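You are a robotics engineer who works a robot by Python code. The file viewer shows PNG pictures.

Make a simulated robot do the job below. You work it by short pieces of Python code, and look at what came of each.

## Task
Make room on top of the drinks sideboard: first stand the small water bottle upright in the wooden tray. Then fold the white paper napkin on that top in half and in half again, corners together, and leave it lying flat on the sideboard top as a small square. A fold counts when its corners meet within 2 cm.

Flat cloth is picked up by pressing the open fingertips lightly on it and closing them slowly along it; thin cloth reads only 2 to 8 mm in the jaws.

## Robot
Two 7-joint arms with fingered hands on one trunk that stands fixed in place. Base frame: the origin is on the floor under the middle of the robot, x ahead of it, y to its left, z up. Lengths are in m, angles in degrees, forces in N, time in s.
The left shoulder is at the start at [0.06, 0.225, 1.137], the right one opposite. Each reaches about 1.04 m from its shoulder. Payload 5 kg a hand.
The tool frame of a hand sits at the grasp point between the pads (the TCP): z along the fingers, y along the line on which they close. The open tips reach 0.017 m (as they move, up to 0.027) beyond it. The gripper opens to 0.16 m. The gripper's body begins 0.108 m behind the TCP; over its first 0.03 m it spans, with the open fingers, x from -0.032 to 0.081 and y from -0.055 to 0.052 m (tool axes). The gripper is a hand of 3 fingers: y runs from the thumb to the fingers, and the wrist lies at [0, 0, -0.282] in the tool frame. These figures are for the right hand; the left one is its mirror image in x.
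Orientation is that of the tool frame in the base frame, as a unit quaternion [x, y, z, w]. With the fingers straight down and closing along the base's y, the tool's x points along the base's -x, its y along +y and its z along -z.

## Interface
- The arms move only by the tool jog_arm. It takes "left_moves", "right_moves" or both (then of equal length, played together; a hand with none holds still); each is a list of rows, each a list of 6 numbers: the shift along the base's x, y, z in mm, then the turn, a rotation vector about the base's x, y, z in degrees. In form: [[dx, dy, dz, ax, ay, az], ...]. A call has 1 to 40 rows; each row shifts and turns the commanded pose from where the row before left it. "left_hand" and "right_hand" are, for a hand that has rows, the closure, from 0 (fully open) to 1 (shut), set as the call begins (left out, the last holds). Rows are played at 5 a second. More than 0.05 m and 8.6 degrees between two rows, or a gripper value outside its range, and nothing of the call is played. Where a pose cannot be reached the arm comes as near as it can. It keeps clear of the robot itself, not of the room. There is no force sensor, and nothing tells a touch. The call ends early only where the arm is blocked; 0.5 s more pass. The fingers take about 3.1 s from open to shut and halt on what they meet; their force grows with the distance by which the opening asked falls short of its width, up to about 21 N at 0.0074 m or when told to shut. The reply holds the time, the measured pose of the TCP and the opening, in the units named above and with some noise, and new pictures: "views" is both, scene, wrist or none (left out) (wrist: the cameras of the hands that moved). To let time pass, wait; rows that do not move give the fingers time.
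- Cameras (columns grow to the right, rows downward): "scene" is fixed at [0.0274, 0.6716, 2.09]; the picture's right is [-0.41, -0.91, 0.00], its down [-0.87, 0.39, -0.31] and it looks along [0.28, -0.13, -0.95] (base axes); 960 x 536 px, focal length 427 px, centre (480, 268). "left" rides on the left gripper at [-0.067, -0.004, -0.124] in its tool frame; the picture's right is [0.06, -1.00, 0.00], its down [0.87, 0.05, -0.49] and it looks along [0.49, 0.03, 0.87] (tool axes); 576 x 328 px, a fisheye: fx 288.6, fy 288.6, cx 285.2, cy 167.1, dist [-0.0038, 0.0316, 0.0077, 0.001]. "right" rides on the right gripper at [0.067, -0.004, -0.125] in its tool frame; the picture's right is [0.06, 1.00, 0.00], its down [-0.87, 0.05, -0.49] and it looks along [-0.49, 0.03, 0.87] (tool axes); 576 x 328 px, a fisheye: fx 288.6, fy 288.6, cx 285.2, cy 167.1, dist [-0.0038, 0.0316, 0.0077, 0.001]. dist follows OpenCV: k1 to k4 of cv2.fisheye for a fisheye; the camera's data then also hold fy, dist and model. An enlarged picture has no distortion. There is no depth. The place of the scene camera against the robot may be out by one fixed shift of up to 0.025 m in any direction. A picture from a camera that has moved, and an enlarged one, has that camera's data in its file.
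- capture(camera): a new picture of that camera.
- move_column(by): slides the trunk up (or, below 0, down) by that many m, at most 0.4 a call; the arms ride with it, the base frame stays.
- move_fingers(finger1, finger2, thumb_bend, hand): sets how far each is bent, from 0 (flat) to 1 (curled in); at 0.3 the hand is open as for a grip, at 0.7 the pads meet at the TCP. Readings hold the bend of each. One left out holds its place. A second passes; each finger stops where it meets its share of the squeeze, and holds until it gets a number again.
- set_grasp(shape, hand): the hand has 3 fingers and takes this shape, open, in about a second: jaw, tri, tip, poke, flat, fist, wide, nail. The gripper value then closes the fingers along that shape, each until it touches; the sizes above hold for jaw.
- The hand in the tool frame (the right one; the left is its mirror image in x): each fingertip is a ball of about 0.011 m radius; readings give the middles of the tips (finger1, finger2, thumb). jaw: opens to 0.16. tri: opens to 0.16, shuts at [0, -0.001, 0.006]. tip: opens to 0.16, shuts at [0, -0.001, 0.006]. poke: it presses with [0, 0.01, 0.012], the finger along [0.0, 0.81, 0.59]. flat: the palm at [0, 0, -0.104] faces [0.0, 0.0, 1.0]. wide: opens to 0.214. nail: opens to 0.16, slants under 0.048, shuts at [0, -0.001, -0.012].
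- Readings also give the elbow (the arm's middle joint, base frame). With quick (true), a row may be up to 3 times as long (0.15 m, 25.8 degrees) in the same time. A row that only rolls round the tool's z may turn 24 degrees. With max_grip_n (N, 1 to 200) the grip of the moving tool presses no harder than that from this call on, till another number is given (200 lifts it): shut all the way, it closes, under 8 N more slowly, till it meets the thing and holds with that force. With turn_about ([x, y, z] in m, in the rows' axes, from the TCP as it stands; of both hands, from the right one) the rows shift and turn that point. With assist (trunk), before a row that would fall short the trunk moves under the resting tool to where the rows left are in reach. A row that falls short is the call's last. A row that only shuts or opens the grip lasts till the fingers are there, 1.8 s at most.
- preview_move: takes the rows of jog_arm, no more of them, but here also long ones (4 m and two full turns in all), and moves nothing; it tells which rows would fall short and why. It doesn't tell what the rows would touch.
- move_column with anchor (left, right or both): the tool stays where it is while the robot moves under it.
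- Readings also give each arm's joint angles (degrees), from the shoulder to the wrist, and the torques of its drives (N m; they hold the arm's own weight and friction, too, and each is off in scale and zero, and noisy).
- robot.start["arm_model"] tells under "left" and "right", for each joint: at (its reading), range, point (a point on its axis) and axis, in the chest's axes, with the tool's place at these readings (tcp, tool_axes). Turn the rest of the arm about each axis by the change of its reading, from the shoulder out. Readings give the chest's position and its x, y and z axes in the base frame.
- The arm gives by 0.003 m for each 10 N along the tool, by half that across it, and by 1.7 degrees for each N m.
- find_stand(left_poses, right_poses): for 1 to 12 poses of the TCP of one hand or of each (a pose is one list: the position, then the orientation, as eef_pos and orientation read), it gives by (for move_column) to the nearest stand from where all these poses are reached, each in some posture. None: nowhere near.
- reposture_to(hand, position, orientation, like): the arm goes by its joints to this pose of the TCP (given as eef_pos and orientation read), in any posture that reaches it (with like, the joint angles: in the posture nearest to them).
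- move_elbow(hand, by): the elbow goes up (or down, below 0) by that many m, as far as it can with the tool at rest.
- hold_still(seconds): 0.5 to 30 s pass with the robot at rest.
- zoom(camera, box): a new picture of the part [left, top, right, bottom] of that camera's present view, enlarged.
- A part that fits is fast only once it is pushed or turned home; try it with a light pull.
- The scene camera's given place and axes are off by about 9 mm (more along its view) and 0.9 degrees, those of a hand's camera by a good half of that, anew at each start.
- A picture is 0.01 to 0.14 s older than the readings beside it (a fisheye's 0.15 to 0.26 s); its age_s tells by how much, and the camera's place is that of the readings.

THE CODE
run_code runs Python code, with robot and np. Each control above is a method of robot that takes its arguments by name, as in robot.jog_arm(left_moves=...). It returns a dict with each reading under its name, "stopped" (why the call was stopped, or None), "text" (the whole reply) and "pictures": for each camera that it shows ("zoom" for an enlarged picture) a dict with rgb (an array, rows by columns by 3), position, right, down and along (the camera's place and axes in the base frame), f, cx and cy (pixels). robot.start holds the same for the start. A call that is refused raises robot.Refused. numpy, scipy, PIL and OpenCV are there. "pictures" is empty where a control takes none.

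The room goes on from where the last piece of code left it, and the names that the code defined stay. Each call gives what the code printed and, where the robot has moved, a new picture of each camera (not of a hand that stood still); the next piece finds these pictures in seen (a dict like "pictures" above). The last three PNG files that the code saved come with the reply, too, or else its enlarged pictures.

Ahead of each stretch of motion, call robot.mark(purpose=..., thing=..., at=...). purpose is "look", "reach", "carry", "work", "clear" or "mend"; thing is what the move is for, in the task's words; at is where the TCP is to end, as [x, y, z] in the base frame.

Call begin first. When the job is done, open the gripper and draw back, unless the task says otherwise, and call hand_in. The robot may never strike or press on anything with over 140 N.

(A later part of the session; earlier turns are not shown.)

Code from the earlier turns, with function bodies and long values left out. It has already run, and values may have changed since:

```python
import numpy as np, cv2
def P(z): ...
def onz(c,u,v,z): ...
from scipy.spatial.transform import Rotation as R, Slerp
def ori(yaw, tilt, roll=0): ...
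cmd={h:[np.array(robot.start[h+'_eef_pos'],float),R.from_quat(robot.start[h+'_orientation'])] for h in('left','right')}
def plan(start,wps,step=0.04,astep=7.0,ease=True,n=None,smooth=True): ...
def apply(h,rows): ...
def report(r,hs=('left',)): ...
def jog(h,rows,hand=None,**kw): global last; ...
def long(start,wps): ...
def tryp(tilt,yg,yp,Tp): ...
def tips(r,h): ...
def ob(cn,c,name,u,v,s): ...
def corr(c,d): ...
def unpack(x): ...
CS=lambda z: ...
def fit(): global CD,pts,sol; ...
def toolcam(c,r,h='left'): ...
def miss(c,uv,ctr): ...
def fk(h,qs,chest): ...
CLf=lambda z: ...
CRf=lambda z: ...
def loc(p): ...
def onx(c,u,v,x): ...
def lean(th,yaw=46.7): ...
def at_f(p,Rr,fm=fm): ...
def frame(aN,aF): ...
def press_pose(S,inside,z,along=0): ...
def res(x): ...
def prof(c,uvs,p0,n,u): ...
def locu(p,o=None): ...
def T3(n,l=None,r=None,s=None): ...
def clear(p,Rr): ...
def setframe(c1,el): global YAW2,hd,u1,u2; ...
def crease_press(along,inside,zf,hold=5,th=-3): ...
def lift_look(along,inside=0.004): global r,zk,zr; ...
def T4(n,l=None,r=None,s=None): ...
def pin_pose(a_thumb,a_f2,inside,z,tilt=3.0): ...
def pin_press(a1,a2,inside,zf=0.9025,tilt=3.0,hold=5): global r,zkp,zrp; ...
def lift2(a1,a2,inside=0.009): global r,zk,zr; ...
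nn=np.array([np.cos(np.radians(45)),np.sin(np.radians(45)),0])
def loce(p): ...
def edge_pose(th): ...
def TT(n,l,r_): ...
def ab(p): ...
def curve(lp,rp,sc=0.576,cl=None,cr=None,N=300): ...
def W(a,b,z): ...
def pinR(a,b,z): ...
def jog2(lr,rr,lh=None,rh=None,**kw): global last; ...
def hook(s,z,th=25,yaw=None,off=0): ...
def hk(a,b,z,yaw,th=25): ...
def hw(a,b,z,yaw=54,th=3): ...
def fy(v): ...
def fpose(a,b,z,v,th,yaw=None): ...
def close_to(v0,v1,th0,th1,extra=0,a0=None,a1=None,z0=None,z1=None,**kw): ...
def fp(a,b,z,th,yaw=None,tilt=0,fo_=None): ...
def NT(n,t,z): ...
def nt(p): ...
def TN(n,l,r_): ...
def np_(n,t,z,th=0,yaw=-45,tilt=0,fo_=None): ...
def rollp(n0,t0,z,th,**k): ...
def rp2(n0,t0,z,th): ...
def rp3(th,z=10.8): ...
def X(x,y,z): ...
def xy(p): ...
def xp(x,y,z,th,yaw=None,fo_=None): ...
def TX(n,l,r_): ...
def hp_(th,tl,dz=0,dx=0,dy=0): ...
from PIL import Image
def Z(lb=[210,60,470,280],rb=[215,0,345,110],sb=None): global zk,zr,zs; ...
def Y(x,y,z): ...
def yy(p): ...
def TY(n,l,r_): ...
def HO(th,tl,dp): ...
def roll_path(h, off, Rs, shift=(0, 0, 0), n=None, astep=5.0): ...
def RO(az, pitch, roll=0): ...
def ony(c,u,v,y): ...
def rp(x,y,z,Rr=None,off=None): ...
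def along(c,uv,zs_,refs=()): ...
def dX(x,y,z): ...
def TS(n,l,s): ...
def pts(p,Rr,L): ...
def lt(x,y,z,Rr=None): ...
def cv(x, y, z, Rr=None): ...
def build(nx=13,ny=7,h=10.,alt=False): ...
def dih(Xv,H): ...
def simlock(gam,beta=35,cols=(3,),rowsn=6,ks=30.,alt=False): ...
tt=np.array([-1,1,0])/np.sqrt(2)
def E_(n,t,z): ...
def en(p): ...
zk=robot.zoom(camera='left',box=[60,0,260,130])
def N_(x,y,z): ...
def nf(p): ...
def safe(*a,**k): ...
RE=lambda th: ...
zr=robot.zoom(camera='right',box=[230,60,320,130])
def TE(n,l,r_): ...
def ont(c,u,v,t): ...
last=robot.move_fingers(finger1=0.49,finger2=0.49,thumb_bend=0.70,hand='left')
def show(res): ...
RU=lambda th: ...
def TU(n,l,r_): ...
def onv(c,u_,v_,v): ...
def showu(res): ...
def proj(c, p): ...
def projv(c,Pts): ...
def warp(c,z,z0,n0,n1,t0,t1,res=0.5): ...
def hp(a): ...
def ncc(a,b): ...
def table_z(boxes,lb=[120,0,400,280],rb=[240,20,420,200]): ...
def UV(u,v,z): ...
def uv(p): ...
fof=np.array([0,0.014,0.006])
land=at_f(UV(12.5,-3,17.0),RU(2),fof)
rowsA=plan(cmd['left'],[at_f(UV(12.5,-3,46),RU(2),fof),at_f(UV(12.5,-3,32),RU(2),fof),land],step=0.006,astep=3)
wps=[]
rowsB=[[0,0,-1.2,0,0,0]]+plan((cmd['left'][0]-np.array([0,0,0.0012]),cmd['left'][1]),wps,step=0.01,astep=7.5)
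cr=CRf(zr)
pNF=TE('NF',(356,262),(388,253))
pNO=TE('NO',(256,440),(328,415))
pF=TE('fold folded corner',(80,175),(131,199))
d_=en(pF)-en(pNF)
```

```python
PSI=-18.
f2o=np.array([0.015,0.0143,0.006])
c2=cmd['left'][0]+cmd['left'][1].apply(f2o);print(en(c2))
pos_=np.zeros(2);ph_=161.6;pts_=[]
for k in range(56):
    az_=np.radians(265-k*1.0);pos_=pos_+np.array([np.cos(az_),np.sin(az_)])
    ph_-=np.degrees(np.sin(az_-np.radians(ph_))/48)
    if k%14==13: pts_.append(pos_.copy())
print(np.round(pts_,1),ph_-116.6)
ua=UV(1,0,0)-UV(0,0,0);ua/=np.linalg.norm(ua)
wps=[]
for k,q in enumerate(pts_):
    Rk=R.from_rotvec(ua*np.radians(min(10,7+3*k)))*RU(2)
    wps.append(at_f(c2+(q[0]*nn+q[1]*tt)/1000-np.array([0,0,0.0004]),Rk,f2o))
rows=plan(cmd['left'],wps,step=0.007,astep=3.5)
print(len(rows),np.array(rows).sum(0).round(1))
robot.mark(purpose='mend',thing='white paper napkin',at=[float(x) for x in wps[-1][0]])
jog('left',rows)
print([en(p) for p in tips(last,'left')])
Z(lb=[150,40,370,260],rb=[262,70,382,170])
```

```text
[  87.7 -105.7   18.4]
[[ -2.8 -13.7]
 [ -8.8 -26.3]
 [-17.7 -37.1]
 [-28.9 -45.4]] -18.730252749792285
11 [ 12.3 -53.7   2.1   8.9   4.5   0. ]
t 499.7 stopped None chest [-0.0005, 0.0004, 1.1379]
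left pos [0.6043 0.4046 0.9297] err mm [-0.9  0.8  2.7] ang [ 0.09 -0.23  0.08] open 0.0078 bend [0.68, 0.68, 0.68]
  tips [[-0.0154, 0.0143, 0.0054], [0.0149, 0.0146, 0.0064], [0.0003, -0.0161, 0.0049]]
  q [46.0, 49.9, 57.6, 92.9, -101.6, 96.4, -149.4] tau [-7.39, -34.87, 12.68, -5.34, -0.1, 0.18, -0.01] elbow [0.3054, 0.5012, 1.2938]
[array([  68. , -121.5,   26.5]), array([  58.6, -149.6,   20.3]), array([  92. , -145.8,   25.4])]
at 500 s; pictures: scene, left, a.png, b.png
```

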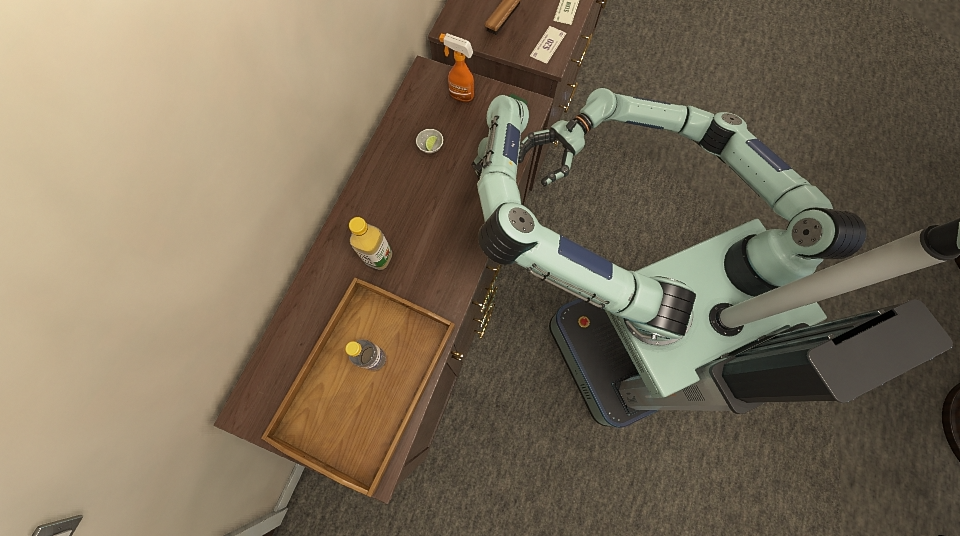

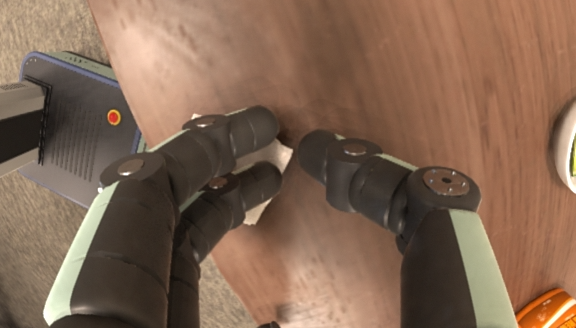

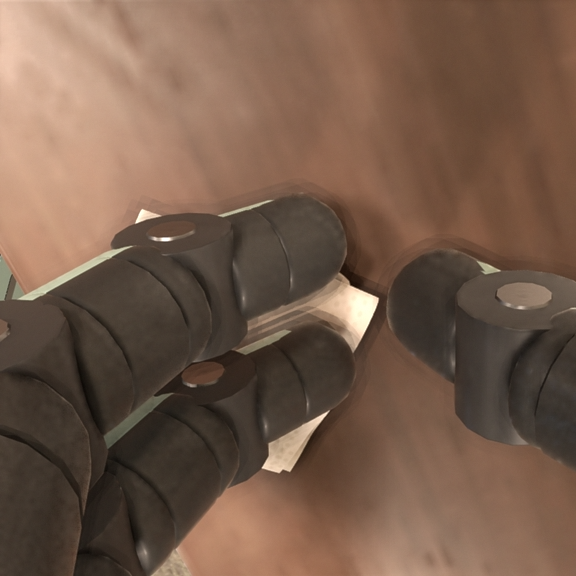

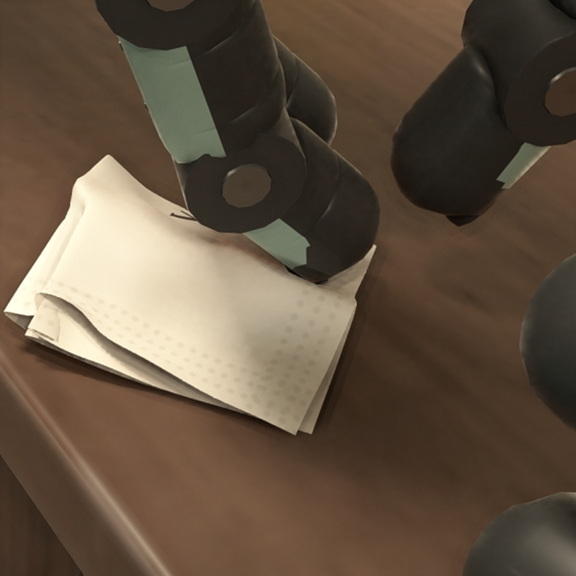

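```python
c2=cmd['left'][0]+cmd['left'][1].apply(f2o)
tgt=at_f(c2+(40*nn+45*tt)/1000,cmd['left'][1],f2o)
robot.mark(purpose='mend',thing='white paper napkin',at=[float(x) for x in tgt[0]])
jog('left',plan(cmd['left'],[tgt],step=0.011))
print([en(p) for p in tips(last,'left')])
zq=robot.zoom(camera='right',box=[262,48,372,138]);Image.fromarray(P(zq)['rgb']).save('c.png')
PSI=45.;ORG=np.array([68.7+11,-98.7+0])
w=[at_f(c2+(40*nn+45*tt)/1000+np.array([0,0,0.030]),cmd['left'][1],f2o),at_f(UV(9,-2,56),RU(2),fof)]
rows=plan(cmd['left'],w,step=0.009,astep=7.5)
print(len(rows),np.array(rows).sum(0).round(1))
jog('left',rows)
print([uv(p) for p in tips(last,'left')])
Z(lb=[170,40,360,230],rb=[262,48,372,138])
```

```text
t 501.6 stopped None chest [-0.0004, 0.0004, 1.1382]
left pos [0.6007 0.4651 0.93  ] err mm [-1.   1.2  3. ] ang [-0.07 -0.28  0.24] open 0.0078 bend [0.68, 0.68, 0.68]
  tips [[-0.0154, 0.0143, 0.0054], [0.0149, 0.0146, 0.0064], [0.0003, -0.0161, 0.0049]]
  q [50.8, 48.7, 57.3, 90.0, -100.6, 94.9, -156.1] tau [-7.03, -36.94, 12.49, -5.18, -0.15, 0.11, 0.02] elbow [0.2865, 0.5206, 1.2951]
[array([108.2, -76.2,  26.8]), array([  98.9, -104.4,   20.6]), array([ 132.3, -100.4,   25.7])]
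14 [-23.1  -4.1  35.5  -5.5  -9.   62.8]
t 504.7 stopped None chest [-0.0005, 0.0004, 1.1377]
left pos [0.5796 0.459  0.966 ] err mm [ 1.  -0.8  3.5] ang [ 0.18 -0.01  0.34] open 0.0075 bend [0.68, 0.68, 0.68]
  tips [[-0.0154, 0.0143, 0.0054], [0.0149, 0.0146, 0.0064], [0.0003, -0.0161, 0.0049]]
  q [60.2, 46.4, 67.6, 93.5, -95.1, 94.5, -96.0] tau [-6.73, -34.74, 12.92, -5.68, 0.06, 0.2, 0.01] elbow [0.2444, 0.5483, 1.303]
[array([ 7.8, 12.3, 60.1]), array([  7.7, -18. ,  59.1]), array([38.3, -3.3, 61.7])]
at 505 s; pictures: scene, left, c.png, a.png, b.png
```

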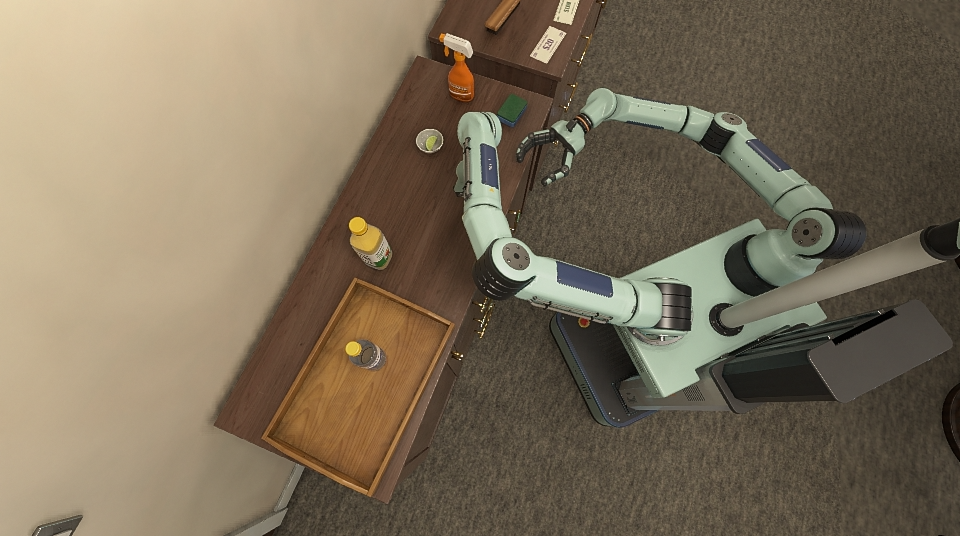

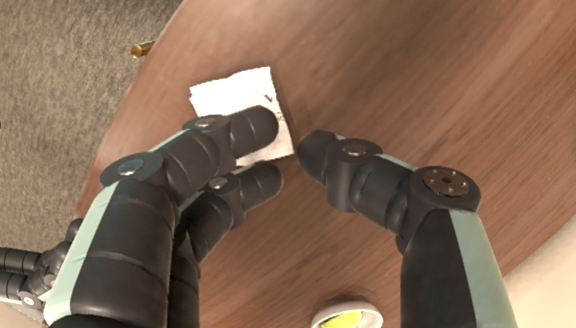

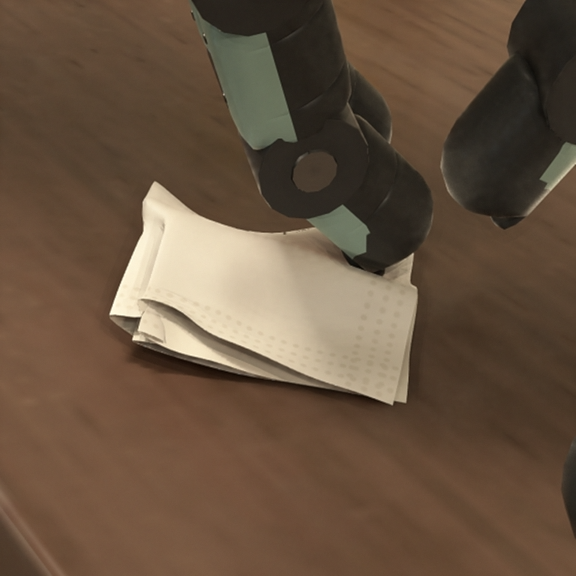

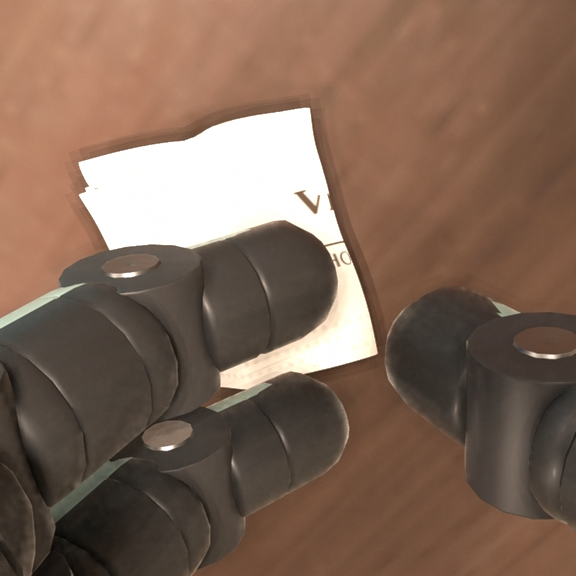

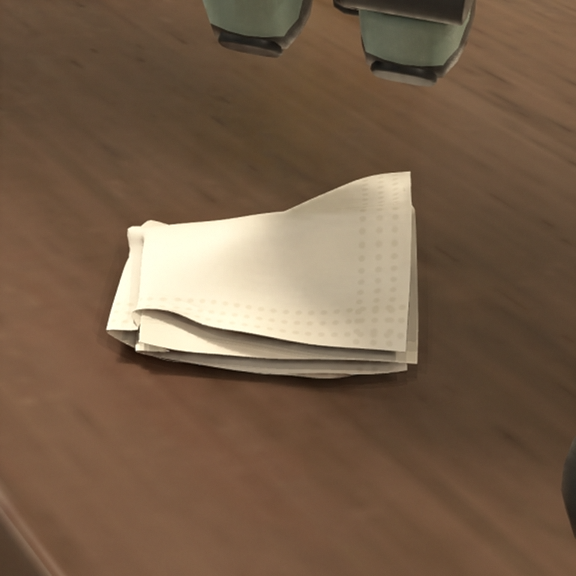

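```python
cl=CLf(zk);cr=CRf(zr)
pNF=TU('NF',(377,355),(410,172));pF=TU('fold folded corner',(310,108),(149,220));pT_=TU('tab',(79,162),(106,329));TU('fold ridge',(200,132),(132,228))
print('L1 open end')
showu(curve([(250,388),(280,378),(320,368),(350,361)],[(406,350),(408,290),(411,240),(412,205),(410,172)],sc=1))
print('folded side')
showu(curve([(322,160),(335,210),(350,255),(365,305),(372,335)],[(149,220),(200,235),(250,228),(290,211),(330,192),(370,177),(410,172)],sc=1))
d_=en(pF)-en(pNF);print(np.degrees(np.arctan2(d_[1],d_[0]))-90);d_=en(pF)-en(pT_);print(np.degrees(np.arctan2(d_[1],d_[0])))
table_z([(15,40,-140,-110),(40,80,-45,-15),(100,140,-60,-30)])
```

```text
NF [ 27.6 -20.7  27.5] [2.8 2.8]
fold folded corner [16.3 33.  12.2] [1.7 1.7]
tab [-35.1  25.6  12.1] [1.1 1.1]
fold ridge [-6.4 30.7 20.2] [2.1 2.1]
L1 open end
[ -4.7 -30.6  15.3] 0.0 [408. 302.]
[  2.8 -29.8  12.5] 0.0 [408. 298.]
[ 13.1 -28.6  10.9] 0.0 [408. 283.]
[ 20.9 -27.9   9.5] 0.0 [409. 274.]
folded side
[17.5 23.3 11.3] 0.0 [183. 230.]
[19.6 12.2 12.5] 0.1 [234. 230.]
[22.3  2.9 16.6] 0.0 [280. 215.]
[25.  -7.1 22.7] 0.0 [330. 192.]
[ 26.1 -13.2  26. ] 0.0 [360. 181.]
56.97613244420336
53.15219868144968
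(15, 40, -140, -110) [(0.64, 11.0), (0.63, 10.5), (0.58, 11.5), (0.55, 10.0), (0.44, 12.0)]
(40, 80, -45, -15) [(0.71, 11.0), (0.69, 11.5), (0.66, 10.5), (0.61, 12.0), (0.56, 10.0)]
(100, 140, -60, -30) [(0.69, 12.0), (0.64, 12.5), (0.6, 11.5), (0.52, 13.0), (0.47, 11.0)]
at 505 s; pictures: a.png
```

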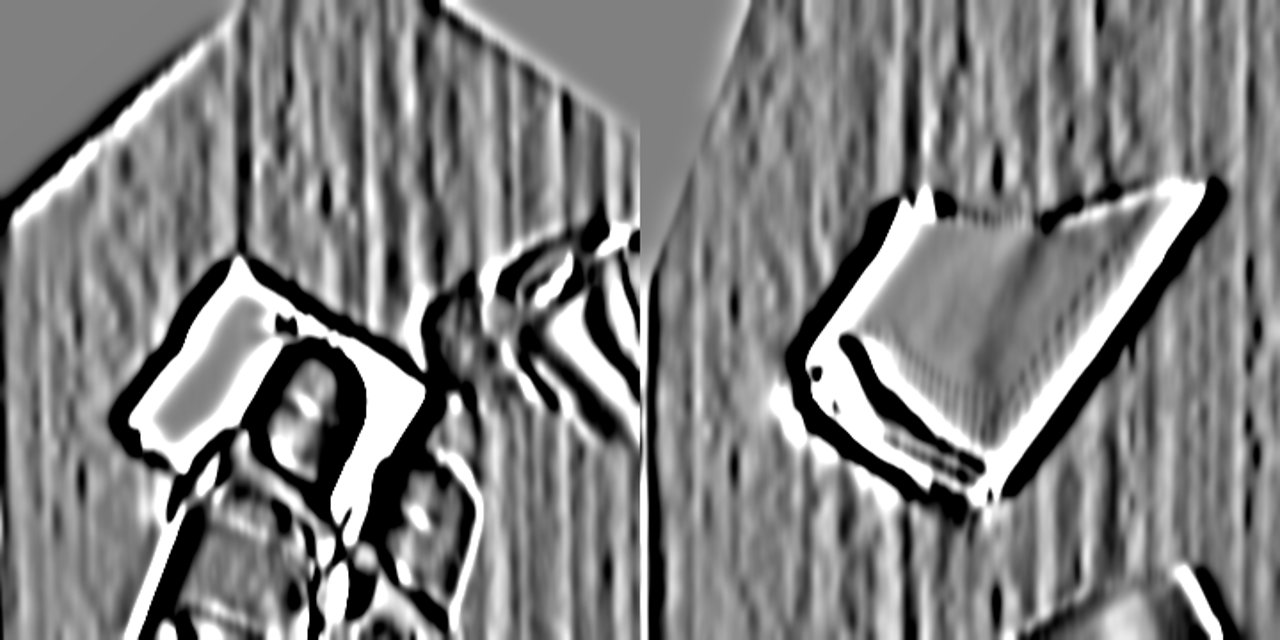

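```python
ORG=en(UV(-3.5,0,0))[:2];PSI=55.
def RUT(th,tilt):
    a=UV(1,0,0)-UV(0,0,0);a/=np.linalg.norm(a)
    return R.from_rotvec(a*np.radians(tilt))*RU(th)
land=at_f(UV(11.5,1,15.3),RUT(3,-3),fof)
rowsA=plan(cmd['left'],[at_f(UV(11.5,1,42),RUT(3,-3),fof),at_f(UV(11.5,1,30),RUT(3,-3),fof),land],step=0.006,astep=3.5)
print(len(rowsA),np.array(rowsA).sum(0).round(1))
robot.mark(purpose='reach',thing='white paper napkin',at=[float(x) for x in land[0]])
jog('left',rowsA)
print([uv(p) for p in tips(last,'left')])
Z(lb=[170,60,370,260],rb=[262,48,372,138])
```

```text
10 [ -7.7  -1.8 -40.5   1.3  -2.9  10. ]
t 507.0 stopped None chest [-0.0005, 0.0004, 1.1381]
left pos [0.571  0.4582 0.9247] err mm [0.1 0.2 2.7] ang [ 0.2  -0.12  0.03] open 0.0076 bend [0.68, 0.68, 0.68]
  tips [[-0.0154, 0.0143, 0.0054], [0.0149, 0.0146, 0.0064], [0.0003, -0.0161, 0.0049]]
  q [63.2, 48.9, 67.9, 99.7, -99.4, 88.3, -78.5] tau [-5.74, -33.63, 13.28, -4.14, -0.12, 0.0, 0.04] elbow [0.2313, 0.5615, 1.2852]
[array([11.3, 16.2, 17.7]), array([ 11.1, -14.1,  18.3]), array([41.7,  0.6, 20.7])]
at 507 s; pictures: scene, left, a.png, b.png
```

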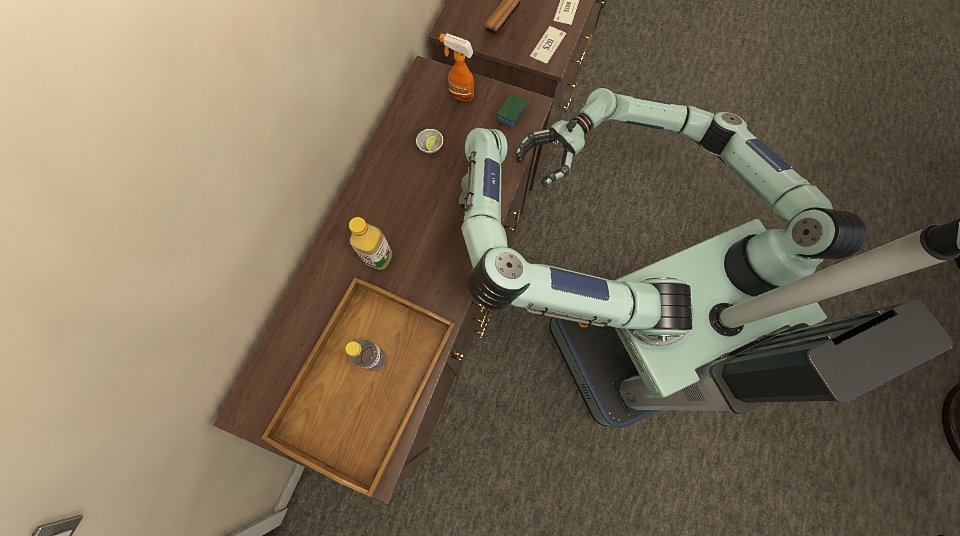

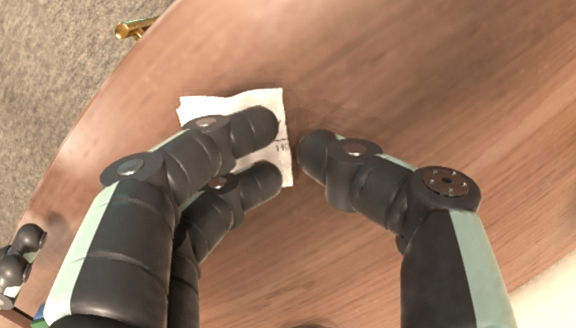

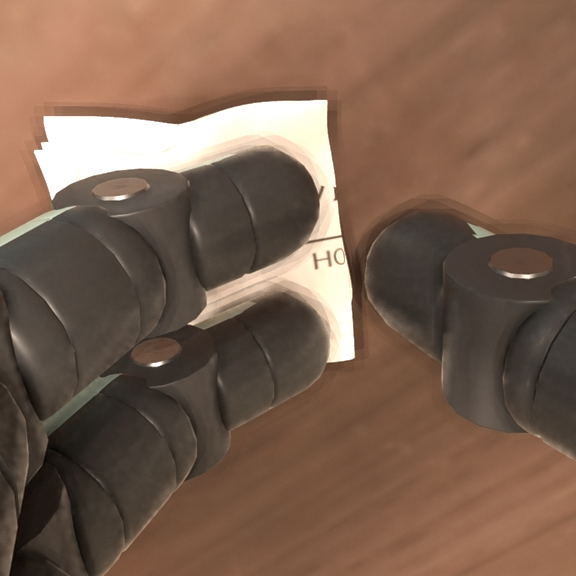

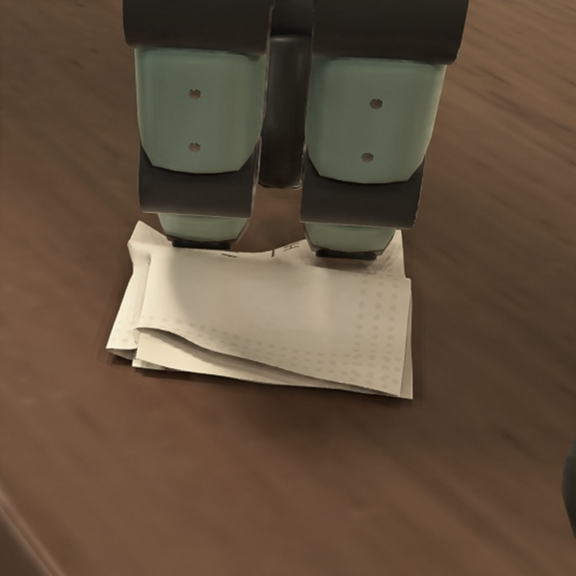

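```python
wps=[];ORG0=ORG.copy()
for k,ps in enumerate(np.linspace(55,-23,7)[1:]):
    PSI=float(ps);ORG=ORG0+np.array([4,10])*(k+1)/6;wps.append(at_f(UV(11.5,1,15.0),RUT(3,-3),fof))
rowsB=plan(cmd['left'],wps,step=0.01,astep=7.0)
print(len(rowsB),np.array(rowsB).sum(0).round(1))
robot.mark(purpose='work',thing='white paper napkin',at=[float(x) for x in wps[-1][0]])
jog('left',rowsB)
print([uv(p) for p in tips(last,'left')])
Z(lb=[170,60,370,260],rb=[262,48,372,138])
```

```text
14 [ 24.3  -4.   -0.3  -0.    0.  -78. ]
t 510.2 stopped None chest [-0.0008, 0.0004, 1.1361]
left pos [0.597  0.4548 0.9239] err mm [1.8 0.8 2.2] ang [-0.38 -0.11  0.34] open 0.0082 bend [0.68, 0.68, 0.68]
  tips [[-0.0154, 0.0143, 0.0054], [0.0143, 0.0149, 0.0061], [0.0003, -0.0161, 0.0049]]
  q [62.1, 50.3, 66.8, 93.8, -93.0, 85.2, -161.0] tau [-6.46, -34.35, 13.25, -4.75, 0.08, 0.06, 0.03] elbow [0.2399, 0.5574, 1.2788]
[array([13.1, 16.3, 16.9]), array([ 12.7, -13.4,  17.9]), array([43.5,  1. , 19.9])]
at 510 s; pictures: scene, left, a.png, b.png
```

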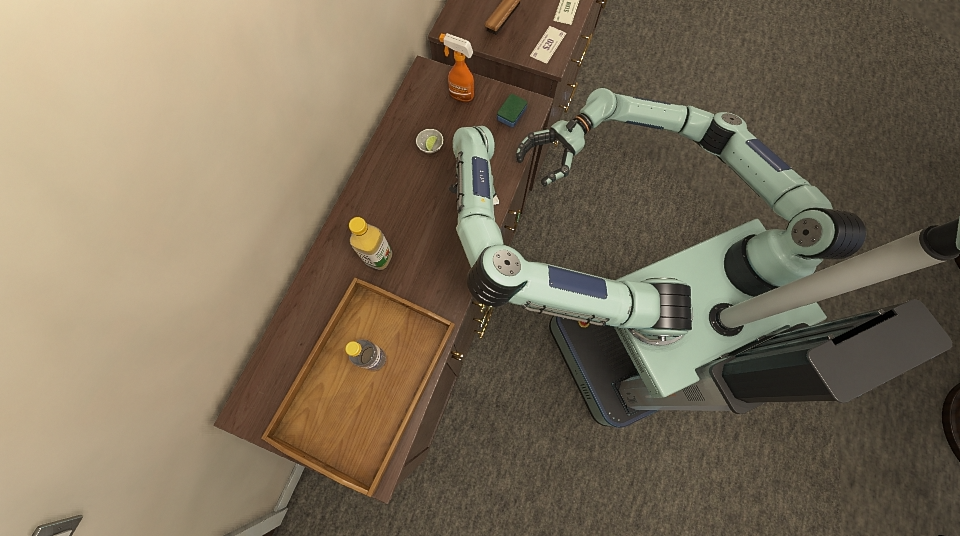

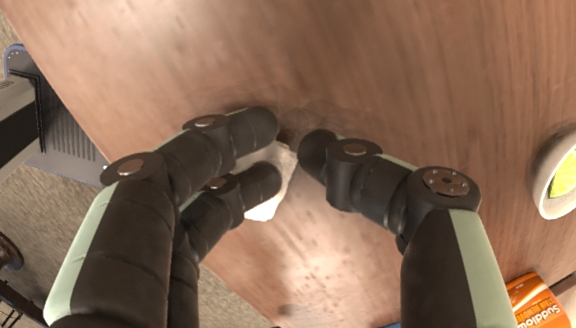

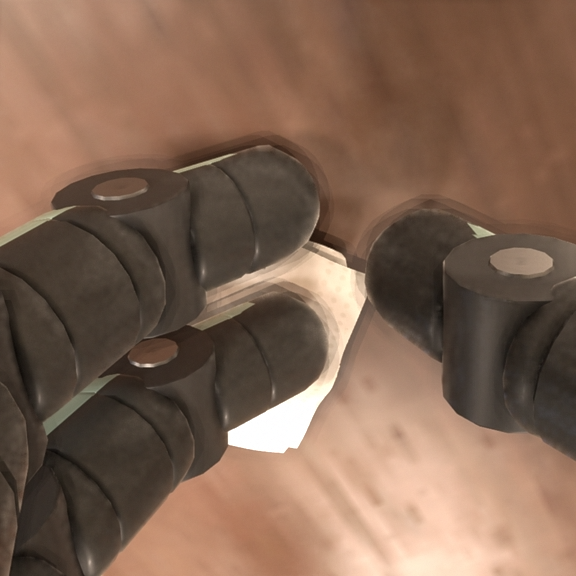

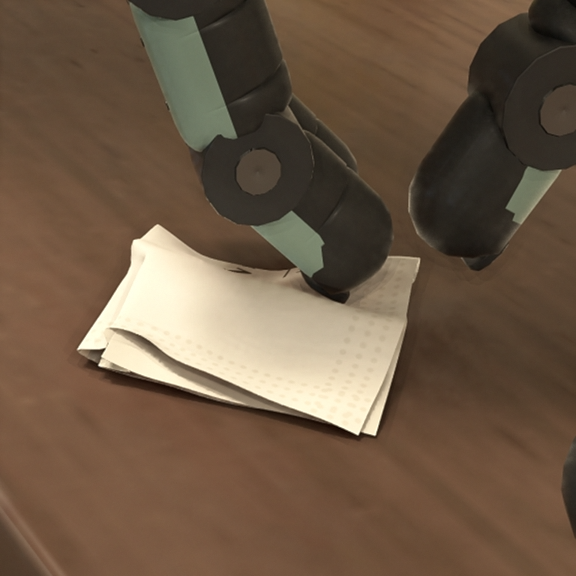

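```python
cl=CLf(zk);cr=CRf(zr)
tp_=tips(last,'left')
a1=en(onz(cl,368,278,0.910));a2=en(onz(cl,284,453,0.903));a3=en(onz(cl,338,374,0.913));print(a1,a2,a3,en(tp_[1]))
d_=a1-a2;print(np.degrees(np.arctan2(d_[1],d_[0])))
pNF=TE('NF',(368,278),(420,257));pNO=TE('NO',(284,453),(360,435));pR=TE('ridge',(338,374),(406,317))
print([en(onz(cr,*q,0.910)) for q in [(157,225),(78,350),(420,257)]],en(onz(cr,132,243,0.917)))
PSI=42.;ORG=en(tp_[1])[:2]
print('rel ball',[uv(E_(*a)) for a in (a1,a2,a3)])
c2=cmd['left'][0]+cmd['left'][1].apply(f2o);print(uv(c2))
c2u=uv(c2)
def fin(th,yaw,tilt,du,z):
    global PSI
    p=UV(c2u[0]+du,c2u[1],z);ps=PSI;PSI=yaw;Rr=RUT(th,tilt);PSI=ps
    return at_f(p,Rr,f2o)
w=[fin(3,-10,6,0,15.6),fin(8,25,8,0,15.6),fin(22,44,8,-2,15.4),fin(37,46,8,-5,15.0)]
rowsI=plan(cmd['left'],w,step=0.01,astep=7)
print(len(rowsI),np.array(rowsI).sum(0).round(1))
print(robot.preview_move(left_moves=rowsI)['text'][:500])
pw=w[-1][0]+w[-1][1].apply([0,0,-0.282]);print('wrist',en(pw),'right tips',[en(p) for p in tips(last,'right')])
```

```text
[ 109.4 -106.8   10. ] [  68.6 -146.6    3. ] [  94.1 -123.7   13. ] [  87.6 -108.5   17.9]
44.289170720928816
NF [ 111.8 -105.7   14.5] [0.0022, 0.0022]
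NO [  70.3 -147.     3.9] [0.0018, 0.0018]
ridge [  95.2 -124.9   12.9] [0.0016, 0.0016]
[array([ 72.7, -63.1,  10. ]), array([  30.8, -108.1,   10. ]), array([120.8, -98.8,  10. ])] [ 55.6 -82.6  17. ]
rel ball [array([ 17.3, -13.3,  10. ]), array([-39.6, -15.6,   3. ]), array([ -5.3, -15.6,  13. ])]
[-1.1  1.1 15.8]
15 [-20.6 -16.8   8.6  41.7   0.3  64.2]
every row is in reach
left fingertips at the last pose, as now bent (base frame): [[0.559, 0.429, 0.922], [0.588, 0.429, 0.918], [0.576, 0.453, 0.939]]
wrist [ -16.9 -241.   253.4] right tips [array([  20. , -249.6,   65.1]), array([  18.2, -254.6,   34.9]), array([ -77.5, -200.9,   49.9])]
at 510 s; pictures: scene
```

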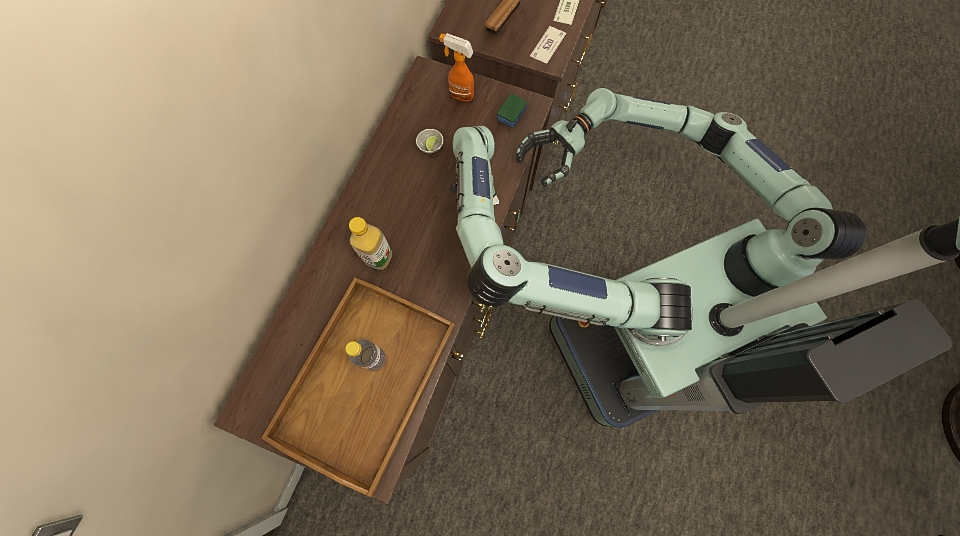

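```python
w=[fin(3,-10,6,0,15.6),fin(8,25,8,0,15.6),fin(22,44,8,-0.5,15.4),fin(37,46,8,-2,15.0)]
rowsI=plan(cmd['left'],w,step=0.01,astep=7)
robot.mark(purpose='work',thing='white paper napkin',at=[float(x) for x in w[-1][0]])
jog('left',rowsI)
print([uv(p) for p in tips(last,'left')])
Z(lb=[170,60,370,260],rb=[262,48,372,138])
```

```text
t 513.5 stopped None chest [-0.0007, 0.0, 1.1358]
left pos [0.5752 0.4419 0.9329] err mm [0.5 1.7 2.5] ang [ 0.02 -0.38  0.1 ] open 0.0082 bend [0.68, 0.68, 0.68]
  tips [[-0.0154, 0.0143, 0.0054], [0.0148, 0.0134, 0.0055], [0.0003, -0.0161, 0.0049]]
  q [32.6, 48.6, 42.0, 98.9, -120.8, 111.7, -82.1] tau [-7.73, -34.87, 9.78, -5.52, -0.5, 0.57, 0.01] elbow [0.3443, 0.4498, 1.3152]
[array([-3.9, 30.5, 22.1]), array([-0.9,  0.7, 18.6]), array([21.3, 14.3, 38.6])]
at 514 s; pictures: scene, left, a.png, b.png
```

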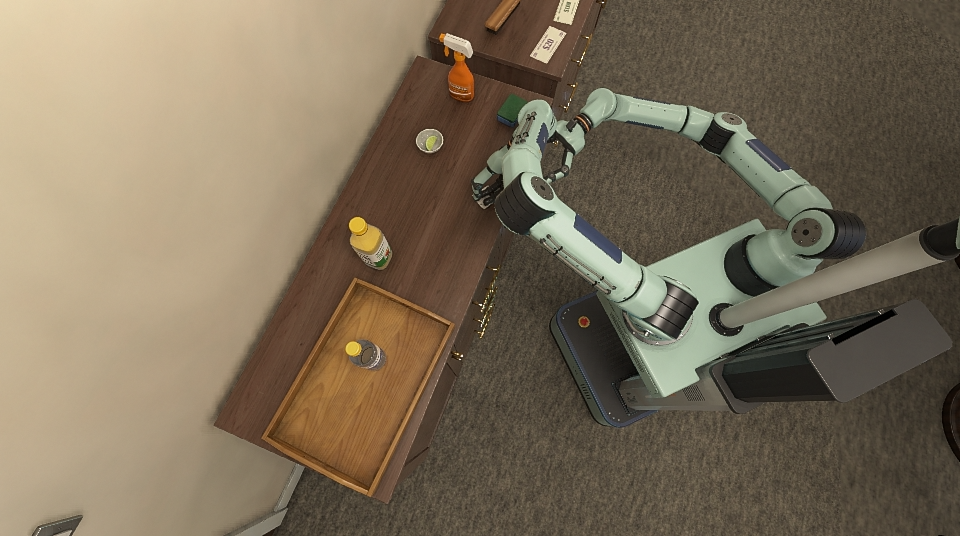

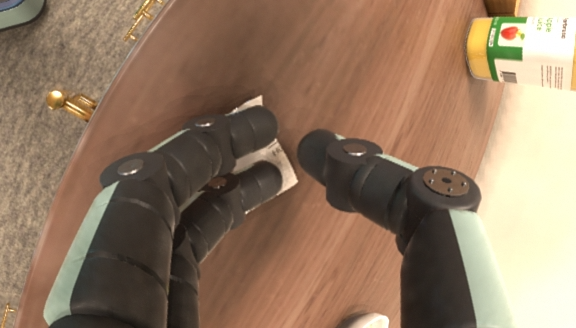

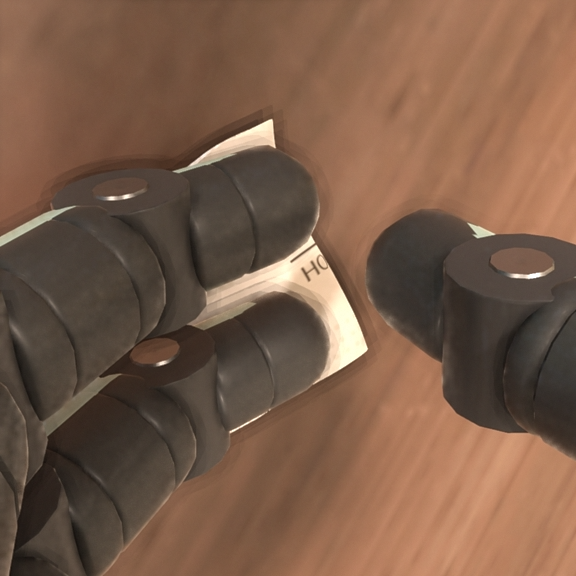

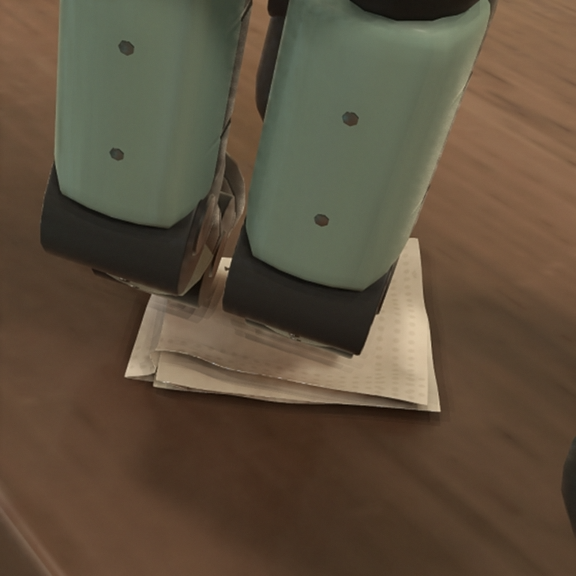

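```python
tg=fin(39,46,7,-2,12.5)
rows=plan(cmd['left'],[tg],step=0.001,astep=1,n=3)
print(np.array(rows).sum(0).round(1))
jog('left',rows)
print([uv(p) for p in tips(last,'left')])
Z(lb=[190,80,350,240],rb=[275,70,365,130])
```

```text
[-0.2 -0.5 -2.5  2.  -1.  -0.3]
t 514.6 stopped None chest [-0.0008, 0.0002, 1.1358]
left pos [0.5757 0.4415 0.9302] err mm [1.2 1.8 2.3] ang [ 0.26 -0.42 -0.02] open 0.0078 bend [0.68, 0.68, 0.68]
  tips [[-0.0154, 0.0143, 0.0054], [0.0148, 0.0134, 0.0055], [0.0003, -0.0161, 0.0049]]
  q [31.5, 48.9, 40.8, 100.2, -122.7, 112.0, -79.7] tau [-7.58, -33.79, 9.65, -4.98, -0.52, 0.47, 0.04] elbow [0.3465, 0.4492, 1.313]
[array([-3.6, 29.9, 18.8]), array([-0.8, -0. , 15.9]), array([20.7, 13.8, 36.5])]
at 515 s; pictures: scene, a.png, b.png
```

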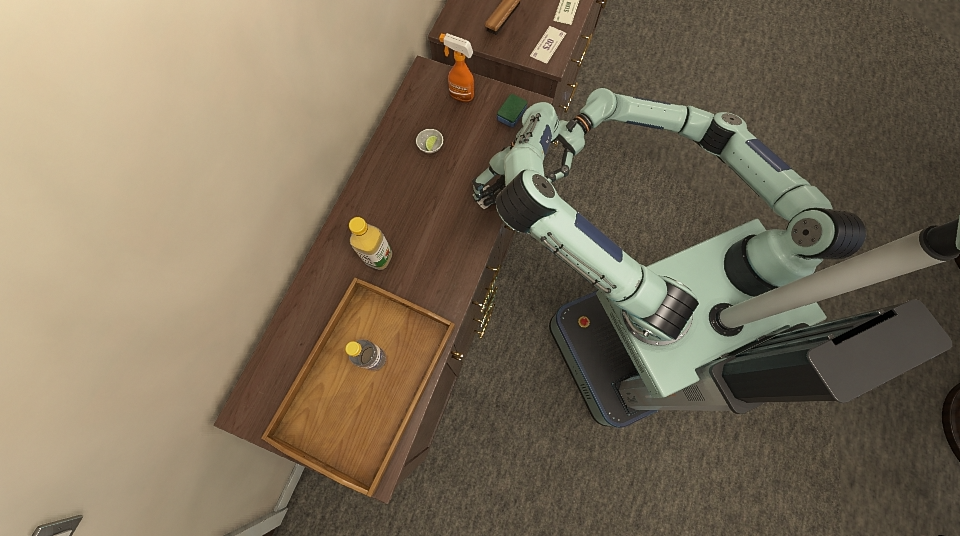

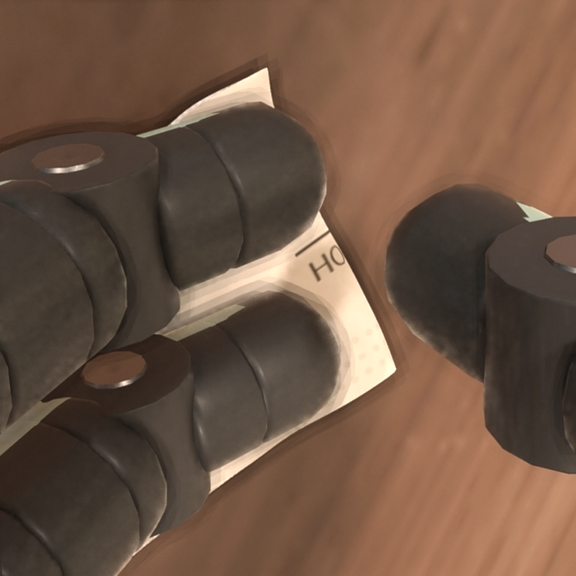

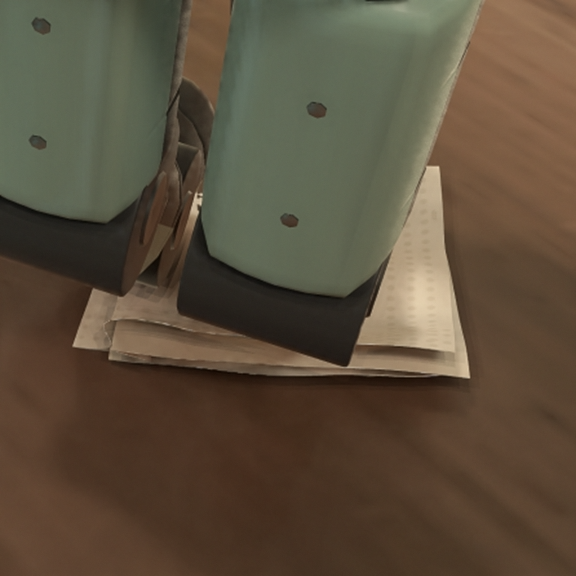

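```python
p0_=cmd['left'][0];Rl_=cmd['left'][1]
PSI=46.
up=(E_(88,-92,72),RU(10))
robot.mark(purpose='clear',thing='white paper napkin',at=[float(x) for x in up[0]])
rows=[[0,0,z,0,0,0] for z in (2,3,4,5)]
rows+=plan((p0_+np.array([0,0,0.014]),Rl_),[(p0_+np.array([0,0,0.028]),R.from_rotvec((RU(10)*Rl_.inv()).as_rotvec()*0.3)*Rl_),up],step=0.008,astep=6)[0:]
print(len(rows),np.array(rows).sum(0).round(1))
jog('left',rows,hand=0.6)
print([en(p) for p in tips(last,'left')])
Z(lb=[180,40,370,230],rb=[262,48,372,138])
```

```text
12 [  3.2   7.9  44.1 -28.8  -7.4   1.8]
t 517.2 stopped None chest [0.0005, 0.0003, 1.1385]
left pos [0.5788 0.4479 0.9741] err mm [1.1 0.3 2.1] ang [ 0.33 -0.11  0.26] open 0.0647 bend [0.54, 0.54, 0.54]
  tips [[-0.0148, 0.0431, 0.0056], [0.0149, 0.0423, 0.0063], [-0.0006, -0.0445, 0.0043]]
  q [55.5, 44.7, 65.4, 97.2, -101.9, 97.4, -88.9] tau [-7.42, -33.16, 13.12, -4.98, -0.14, 0.13, -0.01] elbow [0.255, 0.5296, 1.3216]
[array([  49.7, -112.3,   60.8]), array([  71.8, -132.1,   60.3]), array([119.4, -60. ,  77.8])]
at 517 s; pictures: scene, left, a.png, b.png
```

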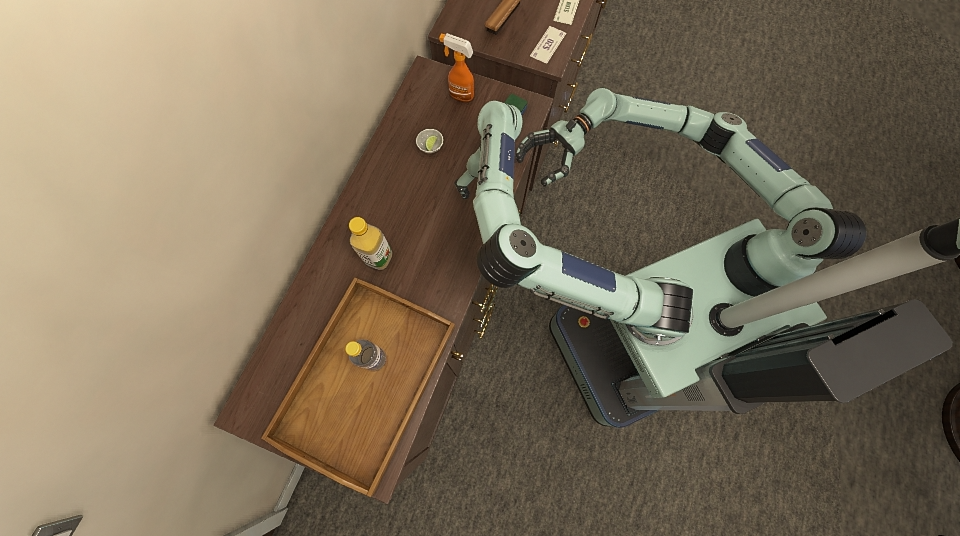

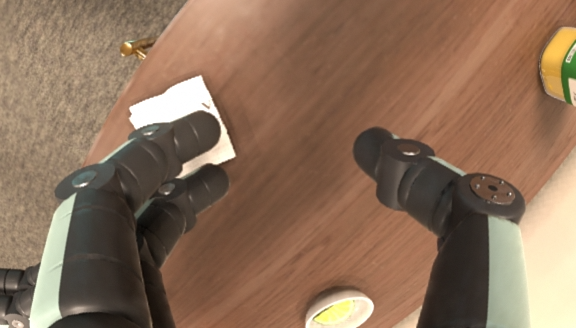

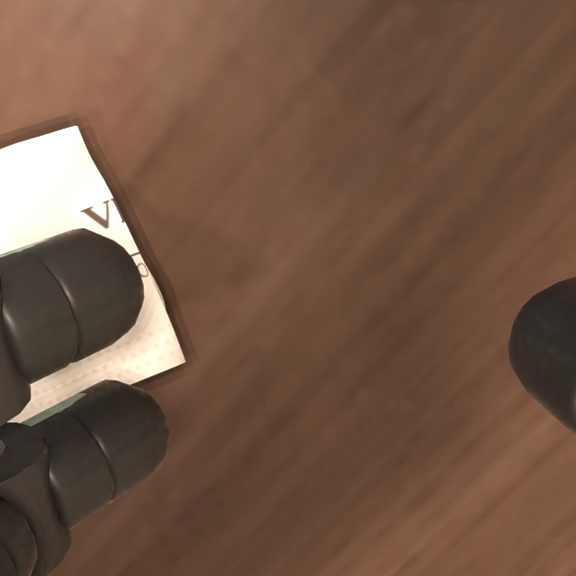

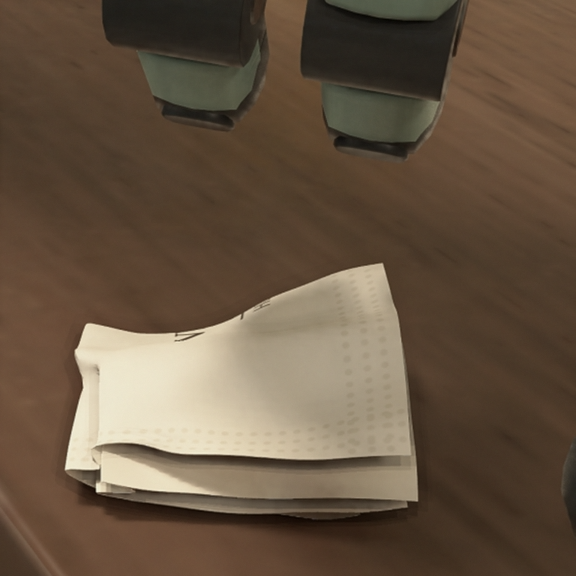

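```python
Z(lb=[110,50,270,210],rb=[262,72,362,162])
cl=CLf(zk);cr=CRf(zr)
```

```text
at 517 s; pictures: a.png, b.png
```

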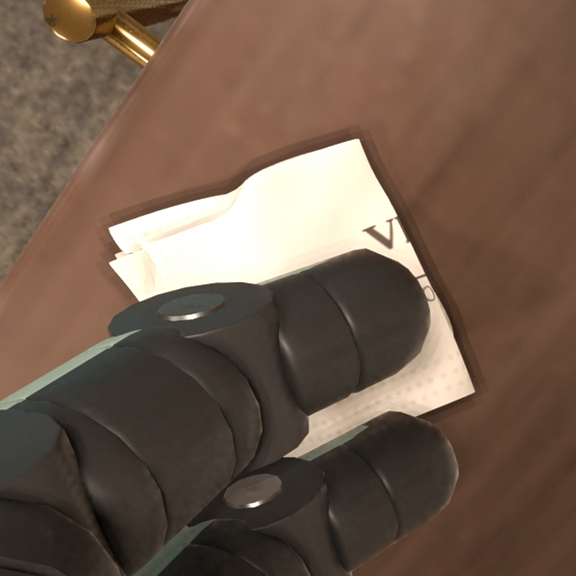

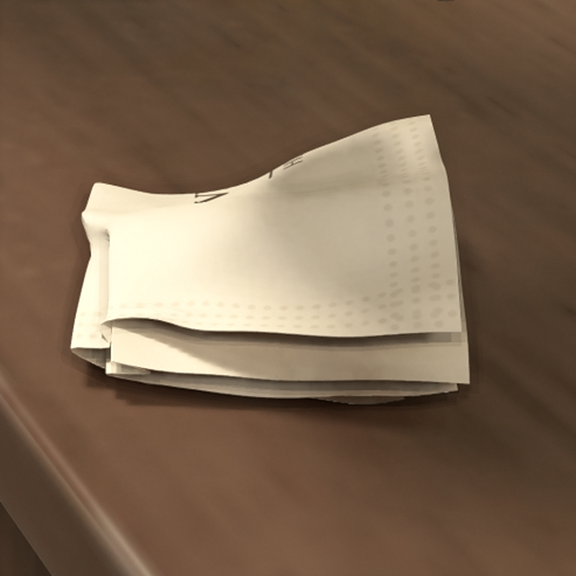

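```python
pNF=TE('NF',(474,393),(429,115));pF=TE('fold folded corner',(359,139),(95,183));pT_=TE('tab',(108,228),(71,348));TE('fold open corner',(108,262),(112,360));TE('fold ridge',(243,184),(82,214))
print('folded side')
show(curve([(378,180),(400,220),(425,270),(445,315),(462,360)],[(95,183),(140,192),(195,194),(240,184),(300,153),(370,127),(429,115)],sc=1))
for nme,q in [('NO',(461,332)),('NI',(469,383)),('UO',(457,390)),('belly',(370,404)),('ridge',(444,168))]:
    print(nme,[en(onz(cr,*q,z)) for z in (0.905,0.91,0.915,0.92,0.93)])
print('edge',[en(onz(cl,*q,0.9)) for q in [(180,15),(100,135),(20,262)]])
table_z([(10,35,-70,-40),(60,110,-60,-25),(100,130,-150,-110)],lb=[90,0,370,280])
```

```text
NF [  85.7 -125.6   25.9] [0.0018, 0.0018]
fold folded corner [ 36.2 -99.3  10.2] [0.0006, 0.0006]
tab [   9.3 -145.4   10.6] [0.0008, 0.0008]
fold open corner [  13.  -151.6   11.3] [0.0011, 0.0011]
fold ridge [  24.1 -119.1   16.9] [0.0004, 0.0004]
folded side
[  43.3 -103.6    9.3] 0.0 [137. 191.]
[  51.7 -107.6    9.3] 0.0 [189. 194.]
[  61.6 -112.3   12.7] 0.0 [252. 178.]
[  69.9 -116.2   18.4] 0.0 [307. 150.]
[  78.  -120.8   23.1] 0.1 [364. 129.]
NO [array([  75.5, -158.8,    5. ]), array([  70. , -164.7,   10. ]), array([  64.5, -170.7,   15. ]), array([  59. , -176.7,   20. ]), array([  47.9, -188.6,   30. ])]
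NI [array([  67.9, -171.4,    5. ]), array([  62.7, -176.9,   10. ]), array([  57.4, -182.4,   15. ]), array([  52.2, -187.9,   20. ]), array([  41.6, -199. ,   30. ])]
UO [array([  65. , -172.2,    5. ]), array([  59.8, -177.7,   10. ]), array([  54.7, -183.2,   15. ]), array([  49.5, -188.7,   20. ]), array([  39.2, -199.6,   30. ])]
belly [array([  50., -170.,    5.]), array([  45.4, -175.5,   10. ]), array([  40.8, -181.1,   15. ]), array([  36.2, -186.6,   20. ]), array([  26.9, -197.8,   30. ])]
ridge [array([ 106.9, -110.1,    5. ]), array([ 100.3, -117.8,   10. ]), array([  93.6, -125.5,   15. ]), array([  87. , -133.1,   20. ]), array([  73.7, -148.5,   30. ])]
edge [array([  -2.5, -103.7,    0. ]), array([  -2.7, -133.5,    0. ]), array([  -2.3, -167.4,    0. ])]
(10, 35, -70, -40) [(0.25, 6.5), (0.22, 7.0), (0.22, 6.0), (0.18, -3.0), (0.17, -2.5)]
(60, 110, -60, -25) [(0.79, 9.0), (0.77, 9.5), (0.74, 8.5), (0.67, 10.0), (0.62, 8.0)]
(100, 130, -150, -110) [(0.3, 10.0), (0.3, 9.5), (0.28, 10.5), (0.28, 9.0), (0.25, 11.0)]
at 517 s; pictures: a.png
```

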